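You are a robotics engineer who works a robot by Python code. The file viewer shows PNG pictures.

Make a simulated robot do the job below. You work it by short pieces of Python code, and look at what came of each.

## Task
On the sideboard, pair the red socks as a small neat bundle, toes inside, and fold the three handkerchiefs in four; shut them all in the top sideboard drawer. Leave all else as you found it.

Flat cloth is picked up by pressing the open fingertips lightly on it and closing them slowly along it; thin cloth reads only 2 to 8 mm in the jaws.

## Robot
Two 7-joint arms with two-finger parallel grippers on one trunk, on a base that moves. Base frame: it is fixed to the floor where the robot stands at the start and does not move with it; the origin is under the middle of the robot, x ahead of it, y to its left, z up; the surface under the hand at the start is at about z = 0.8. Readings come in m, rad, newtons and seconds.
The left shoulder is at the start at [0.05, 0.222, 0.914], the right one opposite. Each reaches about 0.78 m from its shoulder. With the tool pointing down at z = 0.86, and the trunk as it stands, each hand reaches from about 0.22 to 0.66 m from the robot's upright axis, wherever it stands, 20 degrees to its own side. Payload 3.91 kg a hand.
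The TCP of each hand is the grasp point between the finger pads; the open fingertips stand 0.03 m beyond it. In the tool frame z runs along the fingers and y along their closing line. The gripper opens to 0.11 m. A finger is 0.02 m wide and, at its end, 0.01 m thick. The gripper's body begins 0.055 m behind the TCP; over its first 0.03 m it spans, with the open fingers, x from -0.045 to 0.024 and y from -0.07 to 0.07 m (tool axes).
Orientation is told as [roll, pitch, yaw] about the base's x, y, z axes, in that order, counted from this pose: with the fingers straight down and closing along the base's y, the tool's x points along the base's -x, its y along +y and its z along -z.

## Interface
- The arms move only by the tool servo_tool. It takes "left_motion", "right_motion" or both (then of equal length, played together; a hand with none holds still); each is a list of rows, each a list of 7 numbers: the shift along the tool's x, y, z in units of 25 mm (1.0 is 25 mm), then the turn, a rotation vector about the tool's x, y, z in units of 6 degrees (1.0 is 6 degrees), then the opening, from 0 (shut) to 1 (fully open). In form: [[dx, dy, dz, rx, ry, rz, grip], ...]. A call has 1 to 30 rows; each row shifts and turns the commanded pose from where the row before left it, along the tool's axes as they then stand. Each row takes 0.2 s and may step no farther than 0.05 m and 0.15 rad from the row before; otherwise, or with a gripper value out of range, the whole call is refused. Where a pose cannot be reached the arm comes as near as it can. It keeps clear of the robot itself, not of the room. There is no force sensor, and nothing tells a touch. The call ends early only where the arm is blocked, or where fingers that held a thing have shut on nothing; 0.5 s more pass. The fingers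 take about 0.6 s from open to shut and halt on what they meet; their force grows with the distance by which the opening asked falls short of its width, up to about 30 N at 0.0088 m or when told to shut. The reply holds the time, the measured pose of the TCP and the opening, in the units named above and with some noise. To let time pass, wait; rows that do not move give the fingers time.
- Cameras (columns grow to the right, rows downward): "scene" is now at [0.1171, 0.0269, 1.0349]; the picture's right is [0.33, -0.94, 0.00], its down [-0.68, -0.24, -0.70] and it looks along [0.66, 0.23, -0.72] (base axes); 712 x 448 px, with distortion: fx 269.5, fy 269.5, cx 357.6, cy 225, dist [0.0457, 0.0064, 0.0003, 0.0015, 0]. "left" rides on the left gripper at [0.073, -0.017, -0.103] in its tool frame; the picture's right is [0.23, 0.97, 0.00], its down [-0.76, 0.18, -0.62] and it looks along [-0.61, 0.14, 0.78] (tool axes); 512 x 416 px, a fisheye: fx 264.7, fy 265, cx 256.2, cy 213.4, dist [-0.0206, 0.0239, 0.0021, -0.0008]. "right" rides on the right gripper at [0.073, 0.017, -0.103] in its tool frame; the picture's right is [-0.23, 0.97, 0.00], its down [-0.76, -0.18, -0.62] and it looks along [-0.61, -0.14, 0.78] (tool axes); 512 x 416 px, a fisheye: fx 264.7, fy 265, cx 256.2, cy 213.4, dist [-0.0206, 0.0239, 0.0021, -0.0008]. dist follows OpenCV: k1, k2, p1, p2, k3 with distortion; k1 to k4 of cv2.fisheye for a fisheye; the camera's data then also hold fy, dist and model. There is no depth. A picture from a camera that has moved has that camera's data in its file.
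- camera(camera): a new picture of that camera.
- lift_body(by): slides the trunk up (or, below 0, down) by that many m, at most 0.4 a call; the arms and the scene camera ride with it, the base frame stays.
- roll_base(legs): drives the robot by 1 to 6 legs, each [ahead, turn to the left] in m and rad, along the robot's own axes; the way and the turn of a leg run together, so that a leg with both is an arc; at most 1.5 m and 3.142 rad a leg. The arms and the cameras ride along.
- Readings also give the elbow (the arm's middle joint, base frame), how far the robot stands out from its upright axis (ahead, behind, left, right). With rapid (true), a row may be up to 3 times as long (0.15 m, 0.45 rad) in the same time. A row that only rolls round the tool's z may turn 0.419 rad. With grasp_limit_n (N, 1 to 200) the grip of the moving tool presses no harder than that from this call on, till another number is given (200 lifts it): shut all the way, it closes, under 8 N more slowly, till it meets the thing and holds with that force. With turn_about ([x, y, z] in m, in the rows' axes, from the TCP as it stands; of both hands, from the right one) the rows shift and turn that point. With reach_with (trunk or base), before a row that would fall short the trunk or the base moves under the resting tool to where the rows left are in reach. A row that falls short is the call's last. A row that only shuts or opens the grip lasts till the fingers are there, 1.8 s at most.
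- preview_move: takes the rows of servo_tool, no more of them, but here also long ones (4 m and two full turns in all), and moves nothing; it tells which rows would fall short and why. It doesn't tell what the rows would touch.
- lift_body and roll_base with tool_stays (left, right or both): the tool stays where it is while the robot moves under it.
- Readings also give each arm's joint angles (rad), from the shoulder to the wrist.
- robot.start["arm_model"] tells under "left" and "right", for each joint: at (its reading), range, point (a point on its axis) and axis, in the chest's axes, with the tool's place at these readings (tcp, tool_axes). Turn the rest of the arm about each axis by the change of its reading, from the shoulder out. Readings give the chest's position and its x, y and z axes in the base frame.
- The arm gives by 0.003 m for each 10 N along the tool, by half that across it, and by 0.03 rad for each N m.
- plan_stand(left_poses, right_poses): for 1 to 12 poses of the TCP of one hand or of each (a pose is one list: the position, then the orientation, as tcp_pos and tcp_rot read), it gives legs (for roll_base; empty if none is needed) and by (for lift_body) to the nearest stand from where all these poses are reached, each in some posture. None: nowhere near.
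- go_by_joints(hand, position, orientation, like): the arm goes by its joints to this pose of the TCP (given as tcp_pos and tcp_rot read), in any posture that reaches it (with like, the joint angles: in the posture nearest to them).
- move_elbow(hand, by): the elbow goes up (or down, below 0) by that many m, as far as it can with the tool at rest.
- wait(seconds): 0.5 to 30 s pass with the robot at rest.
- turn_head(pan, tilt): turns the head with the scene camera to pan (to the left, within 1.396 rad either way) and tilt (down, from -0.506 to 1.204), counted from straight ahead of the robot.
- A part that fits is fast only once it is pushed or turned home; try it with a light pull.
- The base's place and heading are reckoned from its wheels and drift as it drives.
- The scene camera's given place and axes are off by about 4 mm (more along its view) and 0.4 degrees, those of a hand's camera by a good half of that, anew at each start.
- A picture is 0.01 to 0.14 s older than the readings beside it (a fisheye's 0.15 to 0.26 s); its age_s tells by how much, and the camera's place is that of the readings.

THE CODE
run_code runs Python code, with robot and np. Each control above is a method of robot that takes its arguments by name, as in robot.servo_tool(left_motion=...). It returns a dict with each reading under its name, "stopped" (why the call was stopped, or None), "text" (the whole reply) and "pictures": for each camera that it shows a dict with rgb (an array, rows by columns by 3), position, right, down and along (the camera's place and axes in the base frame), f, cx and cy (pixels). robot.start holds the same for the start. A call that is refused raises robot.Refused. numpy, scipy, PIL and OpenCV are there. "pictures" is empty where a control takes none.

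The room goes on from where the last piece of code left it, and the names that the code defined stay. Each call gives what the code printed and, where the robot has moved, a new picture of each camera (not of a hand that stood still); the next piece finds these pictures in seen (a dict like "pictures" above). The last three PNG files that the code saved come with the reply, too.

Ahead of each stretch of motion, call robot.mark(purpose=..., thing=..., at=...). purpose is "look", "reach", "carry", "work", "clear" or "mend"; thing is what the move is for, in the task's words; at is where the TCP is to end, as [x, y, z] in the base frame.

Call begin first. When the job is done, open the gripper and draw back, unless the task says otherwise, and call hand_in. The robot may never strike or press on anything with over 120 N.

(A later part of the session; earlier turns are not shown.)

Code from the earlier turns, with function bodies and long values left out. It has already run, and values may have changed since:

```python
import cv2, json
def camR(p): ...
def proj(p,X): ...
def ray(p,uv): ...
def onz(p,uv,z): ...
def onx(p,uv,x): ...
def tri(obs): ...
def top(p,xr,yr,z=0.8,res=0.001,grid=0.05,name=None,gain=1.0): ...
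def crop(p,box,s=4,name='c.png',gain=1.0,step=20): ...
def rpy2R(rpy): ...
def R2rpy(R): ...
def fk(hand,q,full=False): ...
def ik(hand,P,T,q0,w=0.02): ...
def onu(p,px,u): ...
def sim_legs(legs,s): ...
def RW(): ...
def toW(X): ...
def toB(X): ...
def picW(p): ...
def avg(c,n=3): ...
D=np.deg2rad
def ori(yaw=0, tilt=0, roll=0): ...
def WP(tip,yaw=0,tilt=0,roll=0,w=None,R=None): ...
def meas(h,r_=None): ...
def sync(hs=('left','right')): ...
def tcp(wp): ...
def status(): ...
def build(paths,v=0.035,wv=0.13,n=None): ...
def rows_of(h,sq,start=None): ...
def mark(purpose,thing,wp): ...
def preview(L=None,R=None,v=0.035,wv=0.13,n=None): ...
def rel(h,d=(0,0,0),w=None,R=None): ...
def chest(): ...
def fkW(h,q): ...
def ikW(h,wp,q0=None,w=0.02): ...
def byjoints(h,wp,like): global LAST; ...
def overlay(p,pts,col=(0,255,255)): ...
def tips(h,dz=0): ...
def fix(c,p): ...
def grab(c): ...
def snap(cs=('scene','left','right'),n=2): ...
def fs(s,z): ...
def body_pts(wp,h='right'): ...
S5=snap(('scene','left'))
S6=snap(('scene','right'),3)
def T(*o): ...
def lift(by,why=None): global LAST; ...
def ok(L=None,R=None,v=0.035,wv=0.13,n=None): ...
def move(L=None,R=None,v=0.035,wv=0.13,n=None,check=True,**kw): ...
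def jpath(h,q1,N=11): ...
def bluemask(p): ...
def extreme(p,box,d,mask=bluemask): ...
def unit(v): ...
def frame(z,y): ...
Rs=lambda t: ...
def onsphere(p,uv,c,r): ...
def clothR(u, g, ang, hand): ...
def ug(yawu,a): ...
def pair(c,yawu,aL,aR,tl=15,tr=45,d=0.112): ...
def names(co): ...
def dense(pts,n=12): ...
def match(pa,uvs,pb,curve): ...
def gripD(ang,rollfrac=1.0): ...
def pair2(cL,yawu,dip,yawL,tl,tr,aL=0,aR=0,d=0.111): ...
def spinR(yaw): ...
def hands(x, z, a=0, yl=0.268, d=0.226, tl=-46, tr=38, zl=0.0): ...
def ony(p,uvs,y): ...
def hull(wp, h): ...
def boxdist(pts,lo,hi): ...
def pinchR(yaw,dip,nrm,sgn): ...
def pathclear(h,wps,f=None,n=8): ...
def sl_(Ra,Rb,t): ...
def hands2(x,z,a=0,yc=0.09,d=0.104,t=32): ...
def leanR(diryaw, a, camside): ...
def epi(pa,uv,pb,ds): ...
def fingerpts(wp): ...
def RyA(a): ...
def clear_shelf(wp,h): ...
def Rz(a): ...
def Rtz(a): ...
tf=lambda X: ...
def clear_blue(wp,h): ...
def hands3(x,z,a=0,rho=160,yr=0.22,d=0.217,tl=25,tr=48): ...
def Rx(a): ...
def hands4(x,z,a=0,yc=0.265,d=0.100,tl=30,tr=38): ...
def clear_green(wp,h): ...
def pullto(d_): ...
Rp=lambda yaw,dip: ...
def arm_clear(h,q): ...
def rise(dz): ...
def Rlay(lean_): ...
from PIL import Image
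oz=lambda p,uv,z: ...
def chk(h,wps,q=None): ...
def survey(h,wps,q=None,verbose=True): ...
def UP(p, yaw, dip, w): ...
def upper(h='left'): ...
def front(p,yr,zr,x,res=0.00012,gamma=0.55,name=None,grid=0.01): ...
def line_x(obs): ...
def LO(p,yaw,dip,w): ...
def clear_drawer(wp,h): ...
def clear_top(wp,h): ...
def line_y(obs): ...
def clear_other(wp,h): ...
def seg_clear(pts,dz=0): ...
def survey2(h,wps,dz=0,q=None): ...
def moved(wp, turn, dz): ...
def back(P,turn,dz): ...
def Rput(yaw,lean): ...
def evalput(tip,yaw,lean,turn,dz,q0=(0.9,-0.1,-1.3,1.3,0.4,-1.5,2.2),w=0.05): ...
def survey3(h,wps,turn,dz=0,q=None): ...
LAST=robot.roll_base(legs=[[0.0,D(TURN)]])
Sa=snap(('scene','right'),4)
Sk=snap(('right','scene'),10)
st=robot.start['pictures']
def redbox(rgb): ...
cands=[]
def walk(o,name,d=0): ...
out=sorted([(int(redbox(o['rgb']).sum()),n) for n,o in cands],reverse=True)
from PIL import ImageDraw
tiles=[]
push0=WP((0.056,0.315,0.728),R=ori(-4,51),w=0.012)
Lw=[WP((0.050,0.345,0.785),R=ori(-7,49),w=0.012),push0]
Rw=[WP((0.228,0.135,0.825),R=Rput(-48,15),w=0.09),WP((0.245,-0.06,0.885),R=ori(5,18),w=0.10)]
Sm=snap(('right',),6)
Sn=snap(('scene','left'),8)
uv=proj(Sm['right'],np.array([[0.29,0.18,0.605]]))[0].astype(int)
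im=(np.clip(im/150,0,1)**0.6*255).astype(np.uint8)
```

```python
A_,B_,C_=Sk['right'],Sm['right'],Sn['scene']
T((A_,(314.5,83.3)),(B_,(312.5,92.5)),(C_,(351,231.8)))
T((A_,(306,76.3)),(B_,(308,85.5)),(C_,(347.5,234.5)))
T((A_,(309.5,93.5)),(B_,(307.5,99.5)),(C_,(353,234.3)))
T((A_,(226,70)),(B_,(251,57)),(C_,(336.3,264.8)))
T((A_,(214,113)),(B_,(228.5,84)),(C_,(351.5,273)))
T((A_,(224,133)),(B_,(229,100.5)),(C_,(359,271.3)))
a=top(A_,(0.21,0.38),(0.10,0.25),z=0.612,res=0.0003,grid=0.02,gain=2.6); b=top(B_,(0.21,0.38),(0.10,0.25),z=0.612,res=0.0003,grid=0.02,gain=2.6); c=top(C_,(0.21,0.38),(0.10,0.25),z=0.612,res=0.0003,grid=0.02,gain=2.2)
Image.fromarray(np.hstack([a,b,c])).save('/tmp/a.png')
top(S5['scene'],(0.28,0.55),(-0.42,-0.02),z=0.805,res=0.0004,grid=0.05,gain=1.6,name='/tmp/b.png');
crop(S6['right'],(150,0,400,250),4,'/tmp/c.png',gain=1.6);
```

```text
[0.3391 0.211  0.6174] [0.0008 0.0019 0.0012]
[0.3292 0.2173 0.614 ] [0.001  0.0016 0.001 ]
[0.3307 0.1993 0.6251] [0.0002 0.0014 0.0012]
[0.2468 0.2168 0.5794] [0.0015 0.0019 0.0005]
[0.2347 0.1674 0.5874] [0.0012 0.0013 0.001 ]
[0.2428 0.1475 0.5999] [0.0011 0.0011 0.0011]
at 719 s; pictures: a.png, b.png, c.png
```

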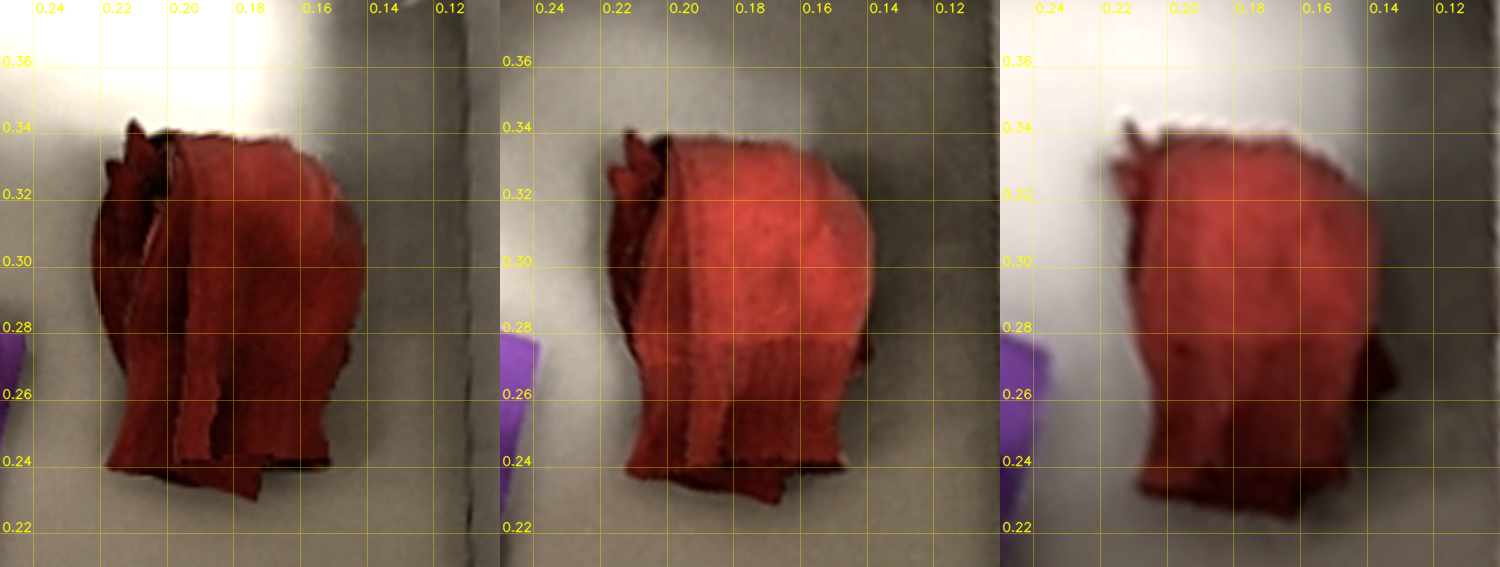

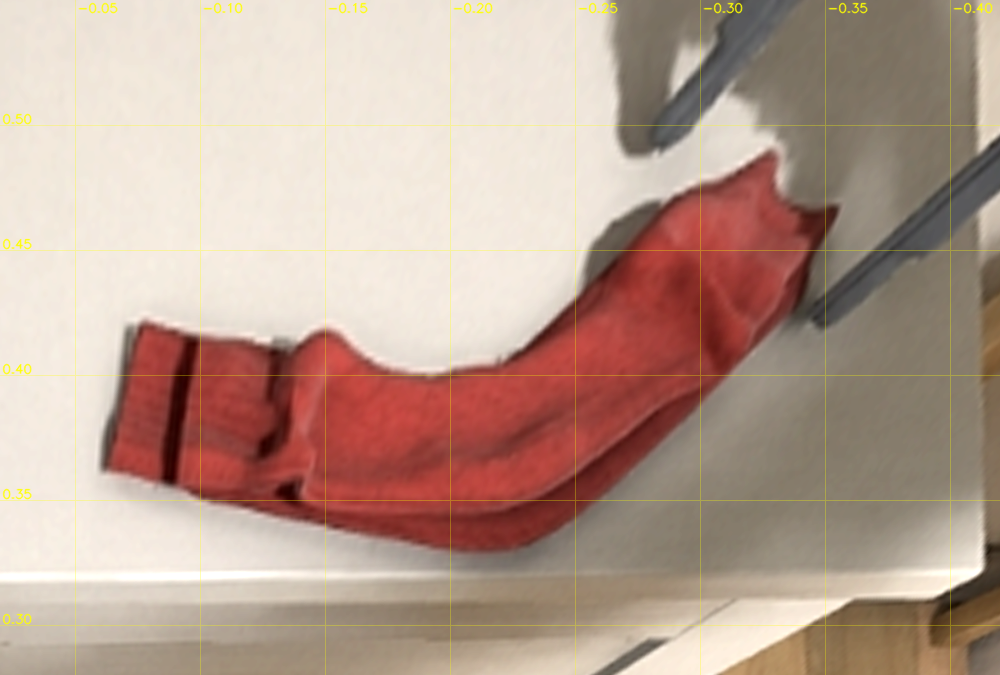

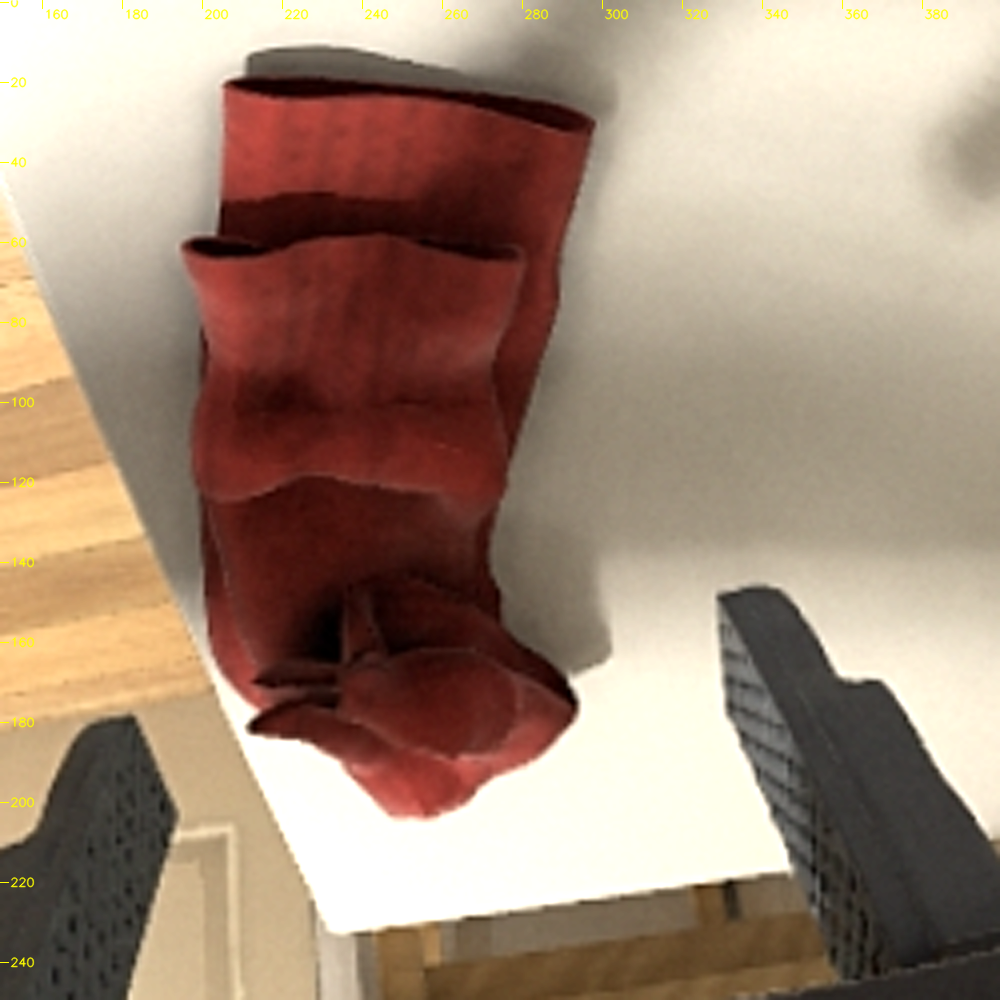

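```python
def Rvec(tx,ly,yaw):
    a=unit(np.array([np.tan(D(tx)),np.tan(D(ly)),-1.0])); n_=np.array([-np.sin(D(yaw)),np.cos(D(yaw)),0.0]); n_=unit(n_-a*(n_@a))
    return np.stack([np.cross(n_,a),n_,a],1)
Rt_=Rvec(27,-12,-20)
feat=dict(c1=(0.3391,0.211,0.6174),c2=(0.3292,0.2173,0.614),edge=(0.3307,0.1993,0.6251),rim=(0.30,0.222,0.585),rs=(0.31,0.138,0.615),rs2=(0.33,0.153,0.612),rs3=(0.29,0.14,0.612))
ctr=np.array([0.3290,0.1775,0.597])
for k,v in feat.items(): print(k,((np.array(v)-ctr)@Rt_*1000).round(0))
tk=WP(ctr,R=Rt_,w=0.102)
inL=[WP((0.058,0.315,0.795),R=ori(-6,46),w=0.03),WP((0.16,0.27,0.815),R=Rvec(35,-9,-12),w=0.07),WP((0.262,0.207,0.735),R=Rt_,w=0.102),WP(ctr-Rt_[:,2]*0.06,R=Rt_,w=0.102),tk]
survey3('left',inL,0); print(pathclear('left',inL,clear_drawer),pathclear('left',inL,clear_top),pathclear('left',inL,clear_other)); print(ok(L=inL))
```

```text
c1 [ -8.  35. -20.]
c2 [  4.  37. -22.]
edge [ -8.  20. -28.]
rim [ 43.  32. -11.]
rs [ -5. -44. -17.]
rs2 [-15. -23.  -8.]
rs3 [ 14. -49. -24.]
[0.058 0.315 0.795] q [ 0.36  1.46 -1.34  2.43 -0.23 -0.64  1.34] res [0.     0.0002] arm 0.198 drawer 0.032 top 0.255 minz 0.788 el [-0.28  0.5   1.09]
[0.16  0.27  0.815] q [ 0.83  1.06 -1.36  2.28  0.6  -0.98  0.78] res [0.     0.0003] arm 0.173 drawer 0.055 top 0.146 minz 0.809 el [-0.17  0.5   1.03]
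[0.262 0.207 0.735] q [ 0.91  0.57 -1.44  1.7   0.78 -0.95  0.5 ] res [0.     0.0001] arm 0.113 drawer 0.027 top 0.043 minz 0.729 el [-0.05  0.43  0.98]
[0.302 0.189 0.65 ] q [ 0.84  0.34 -1.48  1.26  0.78 -0.74  0.38] res [0. 0.] arm 0.054 drawer 0.031 top 0.01 minz 0.644 el [-0.02  0.37  0.95]
[0.329 0.178 0.597] q [ 0.81  0.13 -1.49  0.85  0.9  -0.58  0.17] res [0.     0.0001] arm 0.03 drawer 0.016 top -0.017 minz 0.591 el [0.   0.32 0.94]
[0.0142, 0.0231, 0.0268, 0.0207, 0.0163] [0.255, 0.1465, 0.0427, 0.0101, -0.0167] [0.3047, 0.213, 0.1524, 0.152, 0.1663]
True
at 719 s; pictures: scene
```

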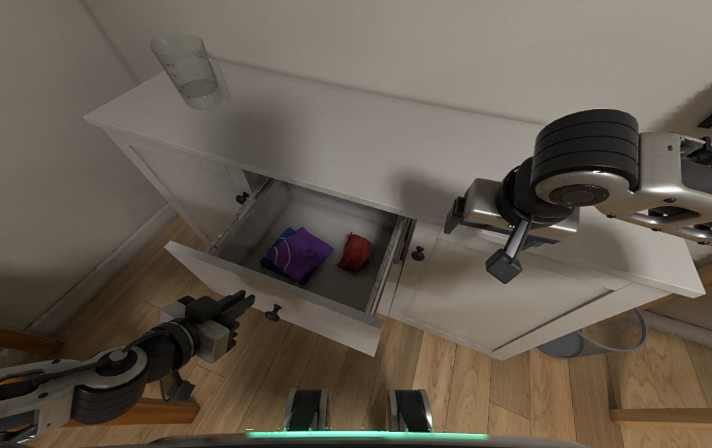

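```python
def clear_slab(wp,h):
    p_=hull(wp,h); return min(boxdist(p_,(0.3215,-0.42,0.774),(0.75,1.0,0.80)).min(),boxdist(p_,(0.338,-0.40,0.745),(0.75,1.0,0.774)).min())
Rt_=Rvec(30,-12,-20); ctr=np.array([0.3305,0.1775,0.599])
for k,v in feat.items(): print(k,((np.array(v)-ctr)@Rt_*1000).round(0))
tk=WP(ctr,R=Rt_,w=0.104)
inL=[WP((0.054,0.315,0.795),R=ori(-6,47),w=0.03),WP((0.16,0.27,0.815),R=Rvec(37,-9,-12),w=0.07),WP((0.252,0.207,0.735),R=Rt_,w=0.104),WP(ctr-Rt_[:,2]*0.06,R=Rt_,w=0.104),tk]
survey3('left',inL,0); cd,cs=pathclear('left',inL,clear_drawer),pathclear('left',inL,clear_slab); print(cd,cs)
assert min(cd)>0.01 and min(cs)>0.012
mark('mend','red socks',tk)
move(L=inL[:4],v=[0.035,0.04,0.035,0.028],wv=0.13)
print(seg_clear(fkW('left',np.array(LAST['left_joint angles']))[2]))
Sa=snap(('left',),4); crop(Sa['left'],(130,20,400,260),4,'/tmp/a.png',gain=2.4,step=10)
```

```text
c1 [ -7.  34. -18.]
c2 [  5.  37. -21.]
edge [ -7.  21. -26.]
rim [ 45.  31. -11.]
rs [ -3. -44. -17.]
rs2 [-14. -23.  -7.]
rs3 [ 15. -49. -24.]
[0.054 0.315 0.795] q [ 0.33  1.48 -1.34  2.43 -0.32 -0.63  1.4 ] res [0.     0.0002] arm 0.2 drawer 0.035 top 0.259 minz 0.788 el [-0.28  0.5   1.1 ]
[0.16  0.27  0.815] q [ 0.81  1.07 -1.37  2.29  0.53 -0.95  0.81] res [0.     0.0003] arm 0.17 drawer 0.055 top 0.147 minz 0.809 el [-0.17  0.5   1.03]
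[0.252 0.207 0.735] q [ 0.89  0.61 -1.46  1.77  0.68 -0.92  0.58] res [0.     0.0001] arm 0.102 drawer 0.016 top 0.053 minz 0.73 el [-0.06  0.44  0.98]
[0.301 0.188 0.65 ] q [ 0.83  0.36 -1.5   1.3   0.68 -0.7   0.46] res [0.     0.0001] arm 0.046 drawer 0.027 top 0.012 minz 0.645 el [-0.03  0.38  0.95]
[0.33  0.178 0.599] q [ 0.81  0.15 -1.52  0.89  0.82 -0.52  0.28] res [0.     0.0001] arm 0.025 drawer 0.016 top -0.018 minz 0.594 el [-0.    0.32  0.94]
[0.0161, 0.0231, 0.0158, 0.0085, 0.016] [0.2578, 0.146, 0.0526, 0.016, 0.016]
Traceback (most recent call last):
  File "code344", line 8, in <module>
    assert min(cd)>0.01 and min(cs)>0.012
           ^^^^^^^^^^^^^^^^^^^^^^^^^^^^^^
AssertionError
at 719 s; pictures: none, as the robot has not moved
```

```python
inL[2]=WP((0.268,0.205,0.735),R=Rt_,w=0.104)
cd,cs=pathclear('left',inL,clear_drawer),pathclear('left',inL,clear_slab); print(cd,cs)
assert min(cd)>0.012 and min(cs)>0.010
mark('mend','red socks',tk)
move(L=inL[:4],v=[0.035,0.04,0.035,0.028],wv=0.13)
print(seg_clear(fkW('left',np.array(LAST['left_joint angles']))[2]))
Sa=snap(('left',),4); crop(Sa['left'],(130,20,400,260),4,'/tmp/a.png',gain=2.4,step=10)
im=top(Sa['left'],(0.21,0.38),(0.10,0.25),z=0.612,res=0.0003,grid=0.02,gain=2.4,name='/tmp/b.png')
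```

```text
[0.0161, 0.0231, 0.0229, 0.0151, 0.016] [0.2578, 0.146, 0.0373, 0.0125, 0.016]
left tip [0.3009 0.1889 0.6497] err(mm) [-0.1  0.5 -0.4] rot err [0.1 0.1 0.1] w 0.104 q [ 0.81  0.36 -1.46  1.3   0.67 -0.72  0.44] elb [-0.03  0.38  0.94]
right tip [ 0.2444 -0.0593  0.8852] err(mm) [-0.6  0.7  0.2] rot err [-0.1  0.1  0.2] w 0.0988 q [ 0.97  0.94 -1.13  2.4   0.98 -1.79  1.57] elb [ 0.2  -0.35  1.04]
chest [-0.16  -0.003  1.14 ] t 722.5 stopped None
0.044
at 723 s; pictures: scene, left, a.png, b.png
```

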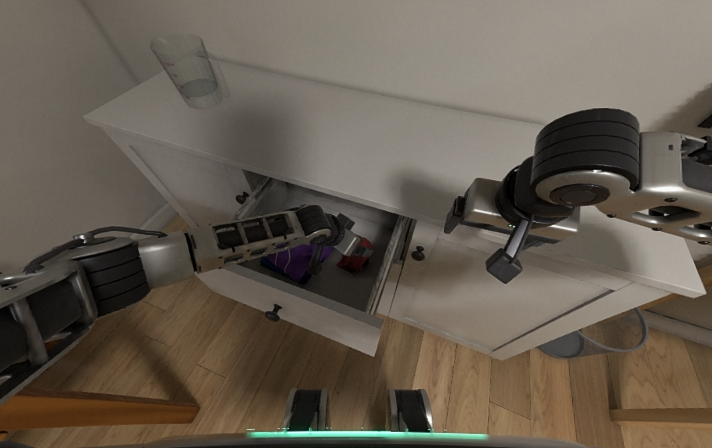

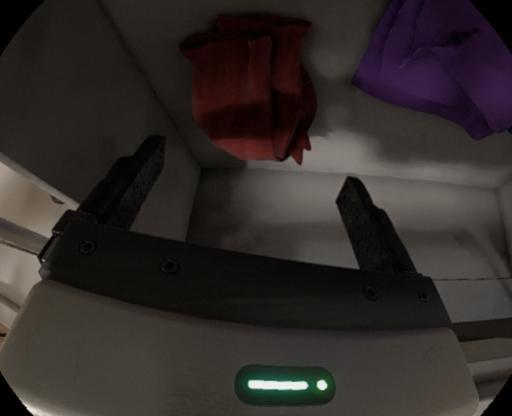

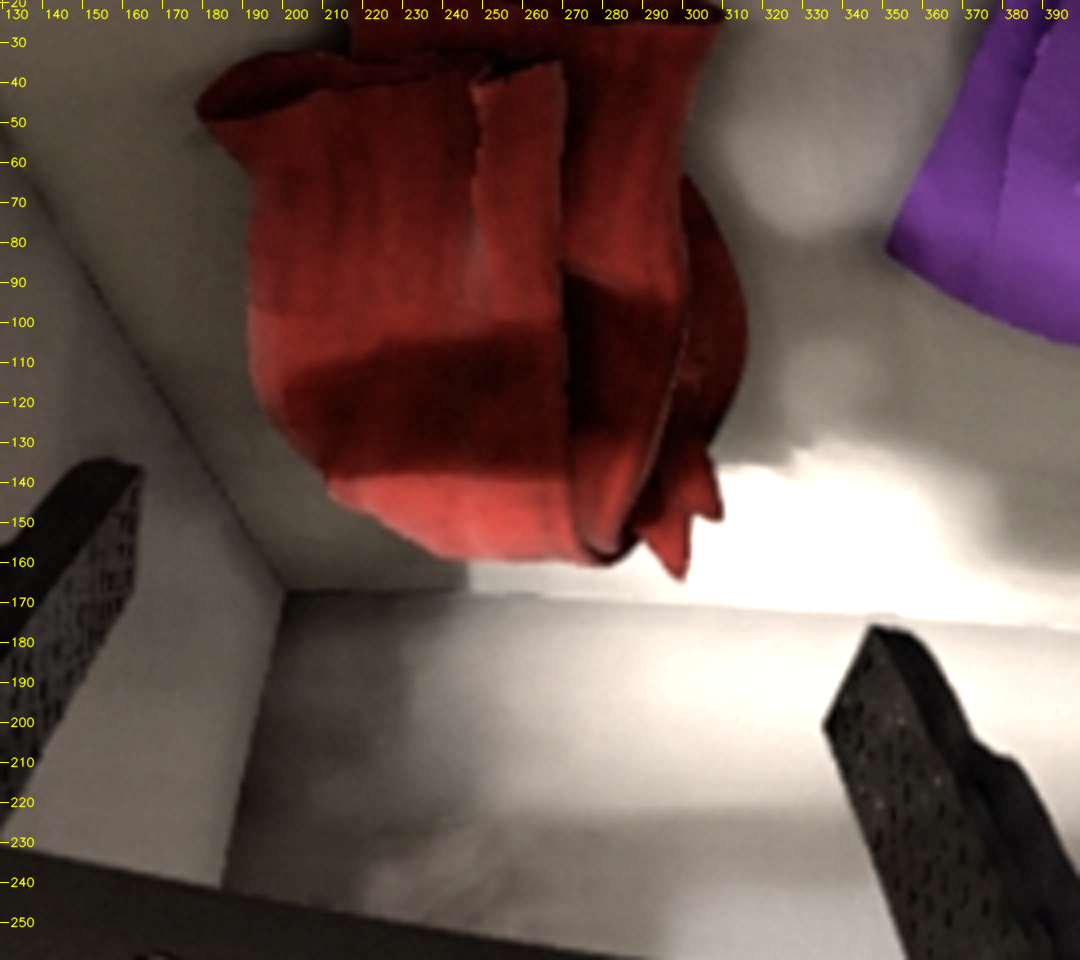

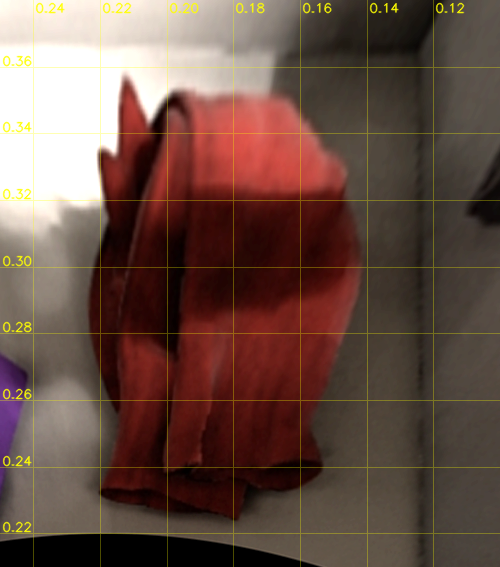

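```python
D_=Sa['left']
c1=T((A_,(314.5,83.3)),(B_,(312.5,92.5)),(D_,(300,164.5))); c2=T((A_,(306,76.3)),(B_,(308,85.5)),(D_,(310,149.5))); ed=T((A_,(309.5,93.5)),(B_,(307.5,99.5)),(D_,(279,160)))
ctr=np.array([0.3305,0.1785,0.603])
for v in (c1,c2,ed): print(((np.array(v)-ctr)@Rt_*1000).round(0))
tk=WP(ctr,R=Rt_,w=0.104)
move(L=[tk],v=0.014)
print(seg_clear(fkW('left',np.array(LAST['left_joint angles']))[2]))
Sa=snap(('left',),4); crop(Sa['left'],(130,20,400,260),4,'/tmp/a.png',gain=2.4,step=10)
```

```text
[0.3337 0.212  0.6261] [0.0009 0.0015 0.0016]
[0.327  0.2183 0.6174] [0.0011 0.002  0.002 ]
[0.3319 0.1988 0.6241] [0.0008 0.0006 0.0004]
[ -5.  32. -24.]
[  7.  36. -21.]
[ -6.  19. -21.]
left tip [0.3305 0.1794 0.6026] err(mm) [ 0.   0.9 -0.4] rot err [ 0.1 -0.1  0.1] w 0.104 q [ 0.8   0.16 -1.48  0.92  0.79 -0.55  0.27] elb [-0.01  0.33  0.93]
right tip [ 0.2444 -0.0594  0.8851] err(mm) [-0.6  0.6  0.1] rot err [-0.1  0.1  0.2] w 0.0988 q [ 0.97  0.94 -1.13  2.4   0.98 -1.79  1.57] elb [ 0.2  -0.35  1.04]
chest [-0.16  -0.003  1.14 ] t 724.3 stopped None
0.026
at 724 s; pictures: scene, left, a.png
```

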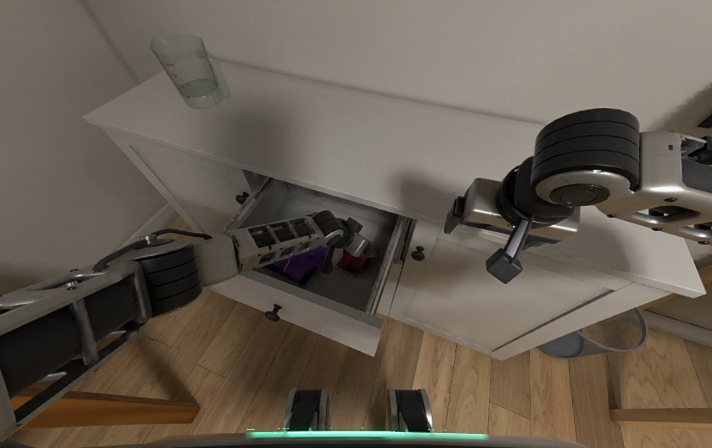

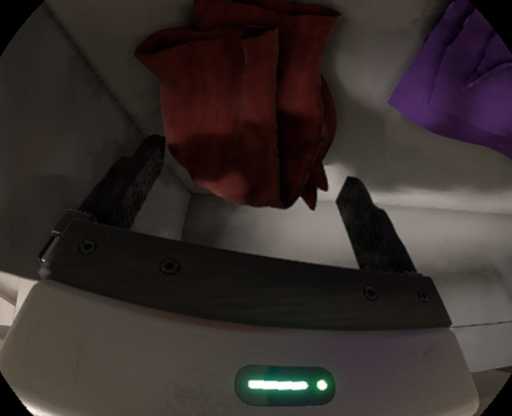

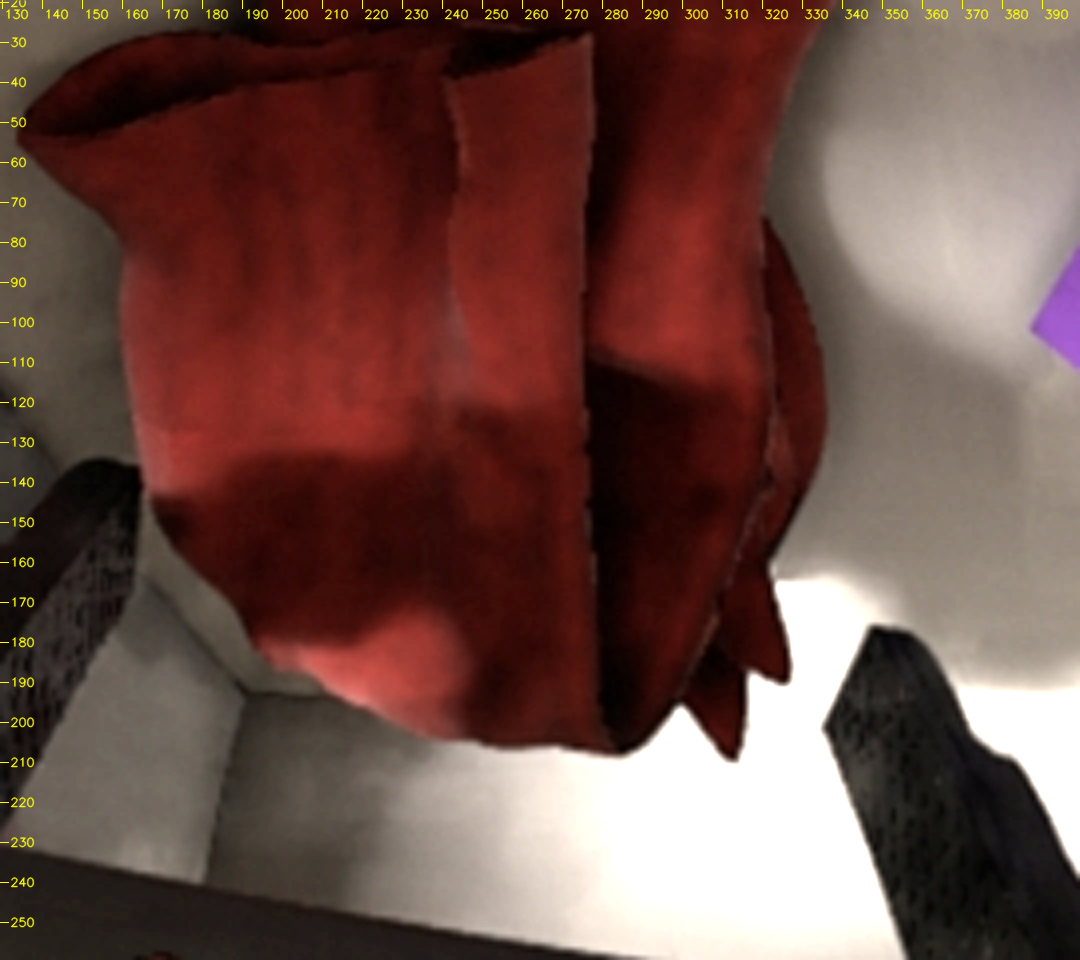

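```python
k1=WP(ctr-Rt_[:,1]*0.003,R=Rt_,w=0.078); k2=WP(ctr-Rt_[:,1]*0.006+Rt_[:,0]*0.004,R=Rt_,w=0.048)
move(L=[k1,k2],n=[2,5])
Sa=snap(('left',),4); crop(Sa['left'],(130,20,400,260),4,'/tmp/a.png',gain=2.8,step=10)
```

```text
left tip [0.3253 0.1746 0.6007] err(mm) [ 0.1  0.6 -0.3] rot err [ 0.1 -0.1  0.1] w 0.0473 q [ 0.78  0.17 -1.48  0.94  0.75 -0.56  0.3 ] elb [-0.01  0.33  0.93]
right tip [ 0.2444 -0.0595  0.8851] err(mm) [-0.6  0.5  0.1] rot err [-0.1  0.1  0.1] w 0.0988 q [ 0.97  0.94 -1.13  2.4   0.98 -1.79  1.57] elb [ 0.2  -0.35  1.04]
chest [-0.16  -0.003  1.14 ] t 726.0 stopped None
at 726 s; pictures: scene, left, a.png
```

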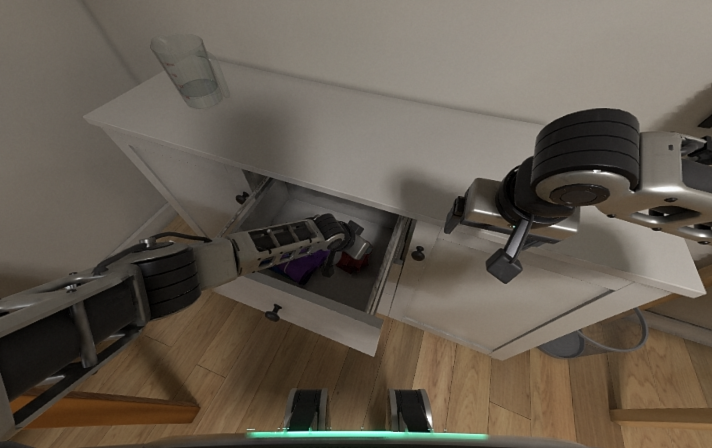

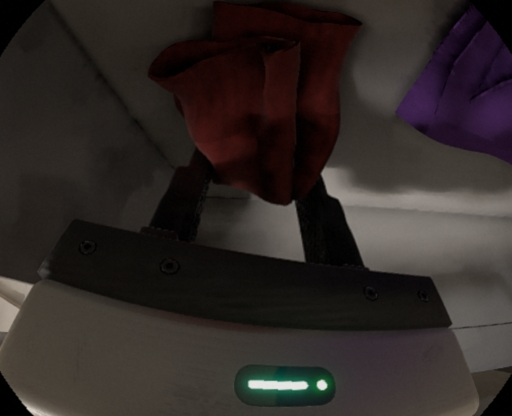

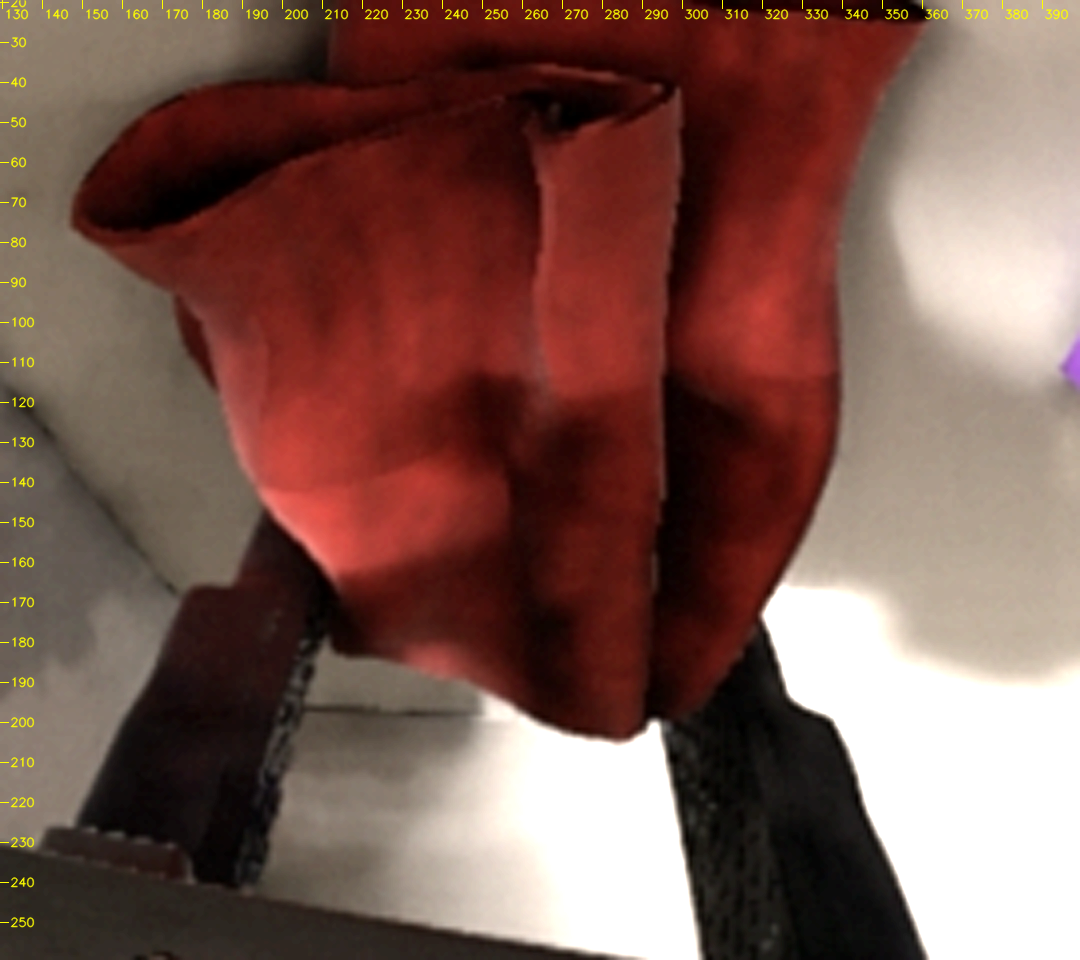

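```python
k3=WP(ctr-Rt_[:,1]*0.002+Rt_[:,0]*0.003,R=Rt_,w=0.102)
mark('clear','red socks',inL[2])
move(L=[k3,WP(ctr-Rt_[:,2]*0.055,R=Rt_,w=0.104)],n=[5,3],v=0.02)
Sa=snap(('left','right'),4); crop(Sa['left'],(130,0,400,240),4,'/tmp/a.png',gain=2.4,step=10)
im=top(Sa['left'],(0.21,0.38),(0.10,0.25),z=0.612,res=0.0003,grid=0.02,gain=2.4,name='/tmp/b.png')
```

```text
left tip [0.3034 0.1896 0.6493] err(mm) [-0.   1.1 -0.6] rot err [ 0.1 -0.1  0.2] w 0.1022 q [ 0.81  0.35 -1.47  1.28  0.68 -0.71  0.43] elb [-0.03  0.38  0.95]
right tip [ 0.2444 -0.0596  0.885 ] err(mm) [-0.6  0.4  0. ] rot err [-0.1  0.1  0.1] w 0.0988 q [ 0.97  0.94 -1.13  2.4   0.97 -1.79  1.57] elb [ 0.2  -0.35  1.04]
chest [-0.16  -0.003  1.141] t 733.7 stopped None
at 734 s; pictures: scene, left, a.png, b.png
```

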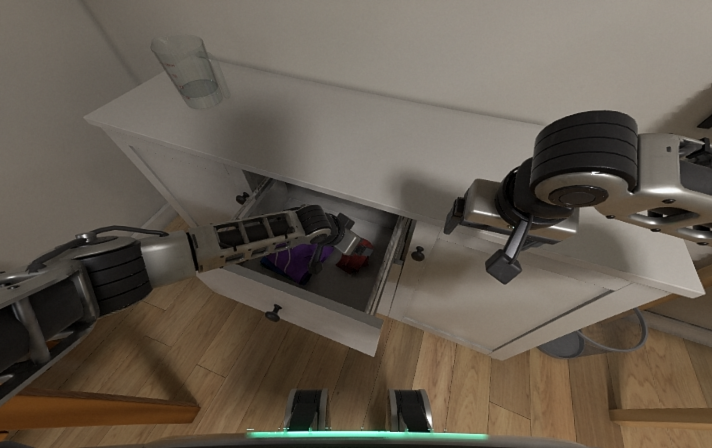

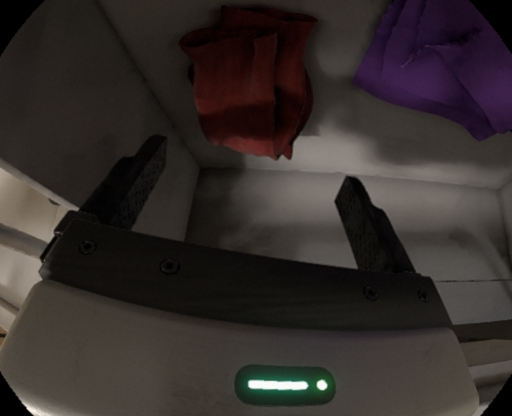

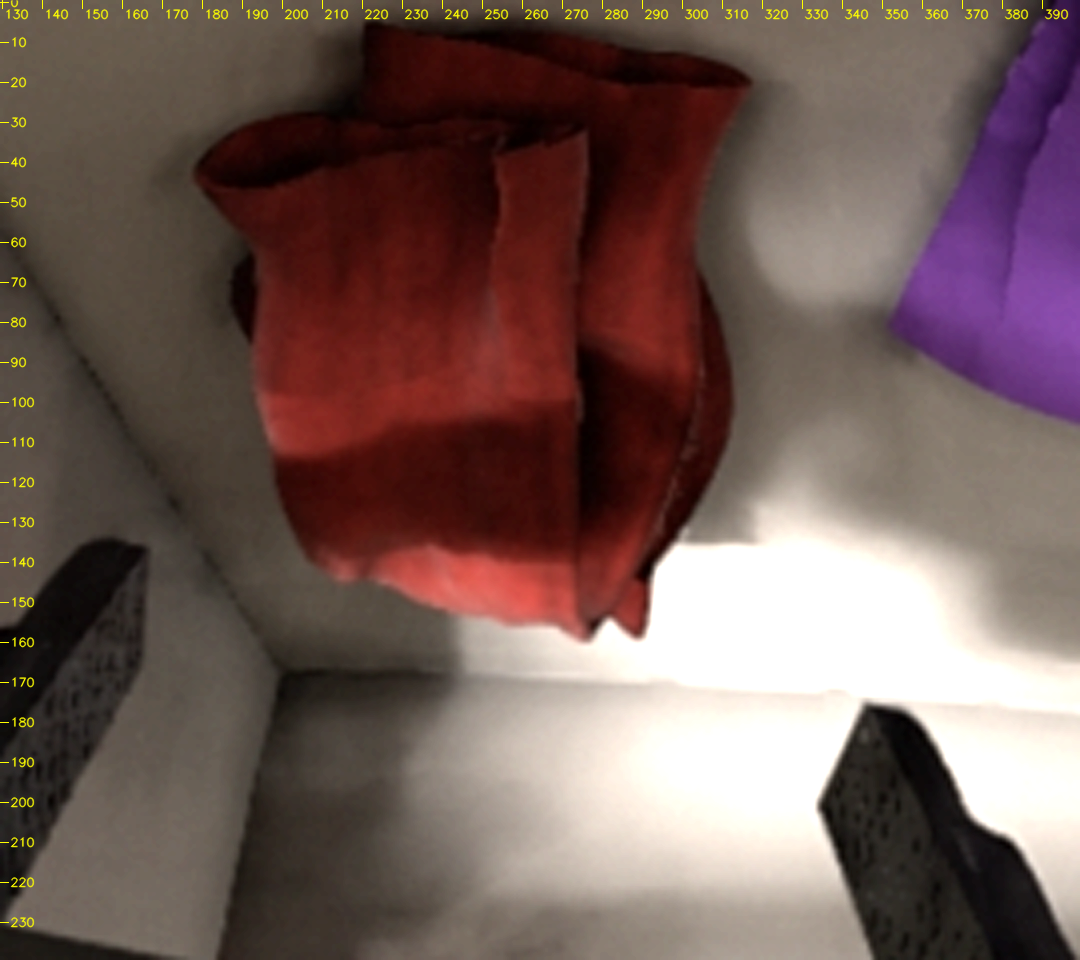

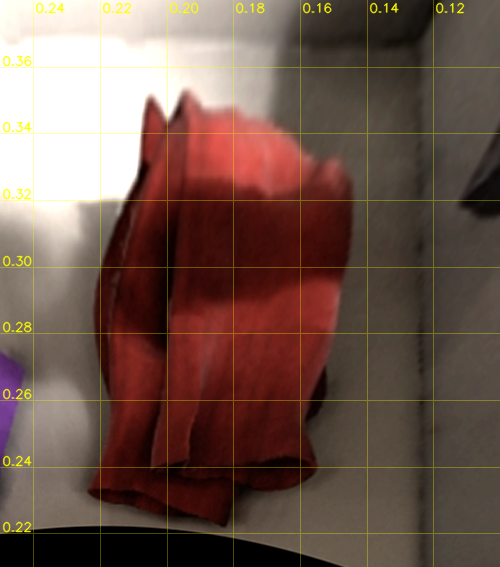

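```python
push0=WP((0.060,0.310,0.728),R=ori(-4,51),w=0.03)
outL=[WP((0.268,0.205,0.735),R=Rt_,w=0.09),WP((0.16,0.27,0.815),R=Rvec(37,-9,-12),w=0.06),WP((0.054,0.312,0.795),R=ori(-6,47),w=0.03),push0]
cd,cs=pathclear('left',outL,clear_drawer),pathclear('left',outL,clear_slab); print(cd,cs)
assert min(cd)>0.010 and min(cs)>0.010
mark('reach','top sideboard drawer',push0)
move(L=outL,v=[0.03,0.035,0.035,0.025],wv=0.13)
Sn=snap(('scene','left','right'),6)
im=crop(Sn['scene'],(250,205,390,295),10,None,gain=1.0,step=10); im=(np.clip(im/150,0,1)**0.6*255).astype(np.uint8); Image.fromarray(im).save('/tmp/b.png')
top(Sn['scene'],(0.13,0.42),(0.09,0.47),z=0.603,res=0.0004,gain=2.2,name='/tmp/a.png');
```

```text
[0.0166, 0.024, 0.0231, 0.012] [0.0112, 0.0474, 0.1604, 0.2555]
left tip [0.06   0.3091 0.727 ] err(mm) [-0.  -0.9 -1. ] rot err [-0.1  0.  -0.1] w 0.0301 q [ 0.2   1.27 -1.36  2.19 -0.69 -0.64  1.65] elb [-0.27  0.49  1.04]
right tip [ 0.2444 -0.0594  0.8851] err(mm) [-0.6  0.6  0.1] rot err [-0.1  0.1  0.2] w 0.0988 q [ 0.97  0.94 -1.13  2.4   0.97 -1.79  1.57] elb [ 0.2  -0.35  1.04]
chest [-0.16  -0.003  1.14 ] t 737.4 stopped None
at 737 s; pictures: scene, left, b.png, a.png
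```

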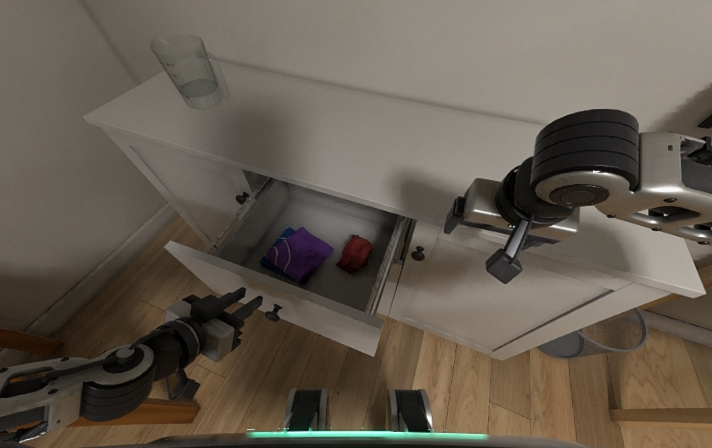

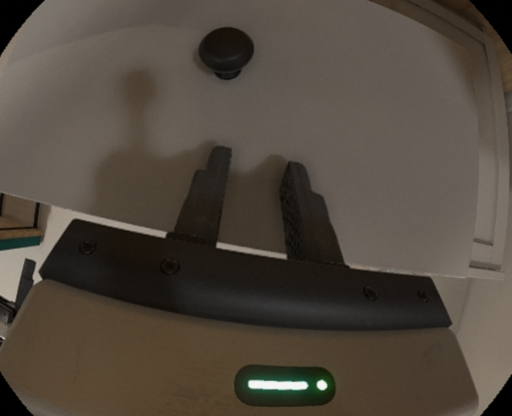

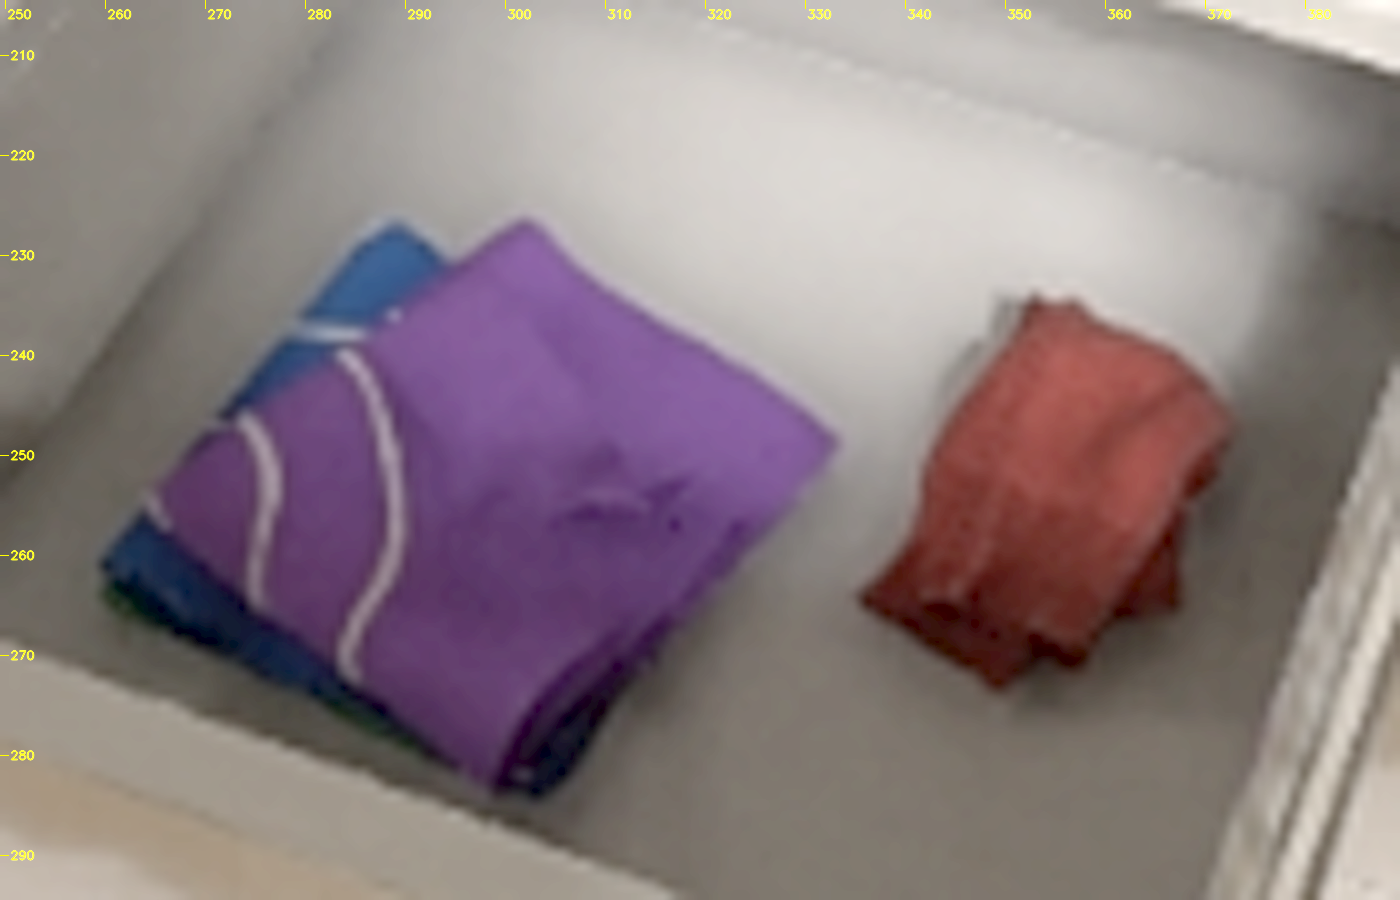

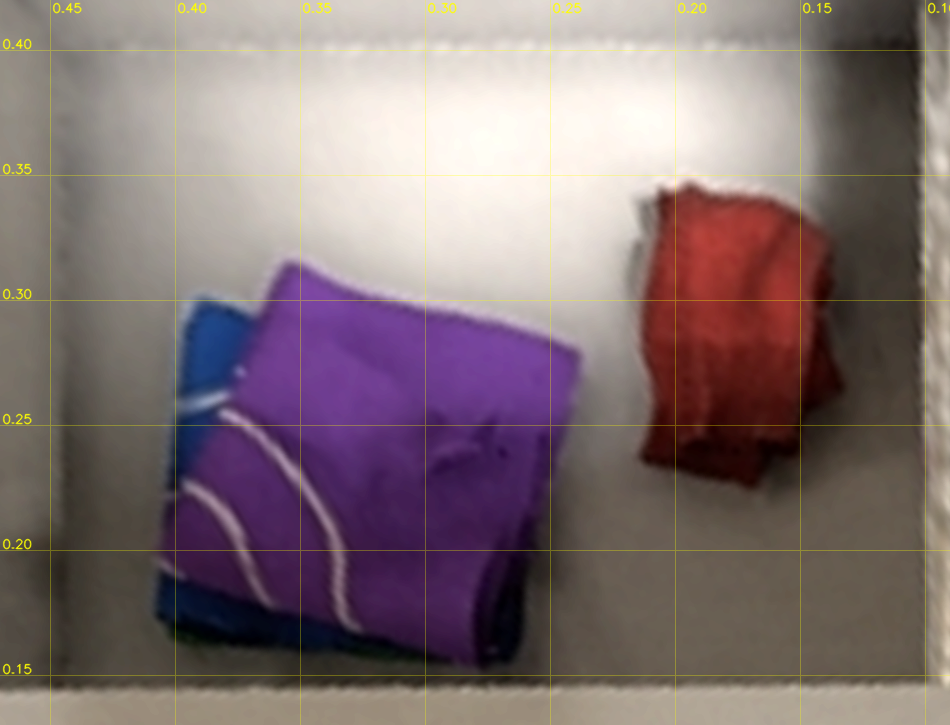

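```python
PW=lambda x,y,z,yw,t: WP((x,y,z),R=ori(yw,t),w=0.03)
pushL=[PW(0.082,0.309,0.727,-4,51),PW(0.108,0.309,0.726,-3,51.5),PW(0.288,0.309,0.722,0,55),PW(0.322,0.309,0.722,0,55)]
survey3('left',pushL+[PW(0.334,0.309,0.722,0,55)],0); print(pathclear('left',pushL+[PW(0.334,0.309,0.722,0,55)],clear_slab))
mark('work','top sideboard drawer',PW(0.334,0.309,0.722,0,55))
move(L=pushL,v=[0.008,0.013,0.02,0.009])
Sa=snap(('scene','left','right'),3); crop(Sa['scene'],(200,140,460,300),5,'/tmp/a.png',gain=1.7); crop(Sa['right'],(250,0,512,200),4,'/tmp/b.png',gain=1.6)
```

```text
[0.082 0.309 0.727] q [ 0.27  1.23 -1.36  2.16 -0.58 -0.63  1.57] res [0. 0.] arm 0.139 drawer -0.01 top 0.236 minz 0.719 el [-0.26  0.49  1.03]
[0.108 0.309 0.726] q [ 0.33  1.16 -1.36  2.12 -0.49 -0.64  1.51] res [0. 0.] arm 0.116 drawer -0.011 top 0.211 minz 0.718 el [-0.24  0.49  1.01]
[0.288 0.309 0.722] q [ 0.71  0.74 -1.42  1.64 -0.14 -0.59  1.33] res [0.     0.0001] arm 0.023 drawer -0.004 top 0.048 minz 0.712 el [-0.12  0.45  0.96]
[0.322 0.309 0.722] q [ 0.78  0.65 -1.44  1.52 -0.07 -0.56  1.29] res [0. 0.] arm 0.032 drawer 0.029 top 0.014 minz 0.712 el [-0.09  0.44  0.96]
[0.334 0.309 0.722] q [ 0.8   0.62 -1.45  1.47 -0.04 -0.54  1.28] res [0. 0.] arm 0.038 drawer 0.038 top 0.002 minz 0.712 el [-0.08  0.43  0.97]
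[0.2348, 0.2099, 0.0467, 0.018, 0.0148]
left tip [0.3224 0.3089 0.7219] err(mm) [ 0.4 -0.1 -0.1] rot err [ 0.2 -0.   0.1] w 0.0301 q [ 0.74  0.64 -1.39  1.52 -0.05 -0.56  1.24] elb [-0.09  0.44  0.96]
right tip [ 0.2444 -0.0595  0.8852] err(mm) [-0.6  0.5  0.2] rot err [-0.1  0.1  0.1] w 0.0988 q [ 0.97  0.94 -1.13  2.4   0.97 -1.79  1.57] elb [ 0.2  -0.35  1.04]
chest [-0.16  -0.003  1.14 ] t 741.9 stopped None
at 742 s; pictures: scene, left, a.png, b.png
```

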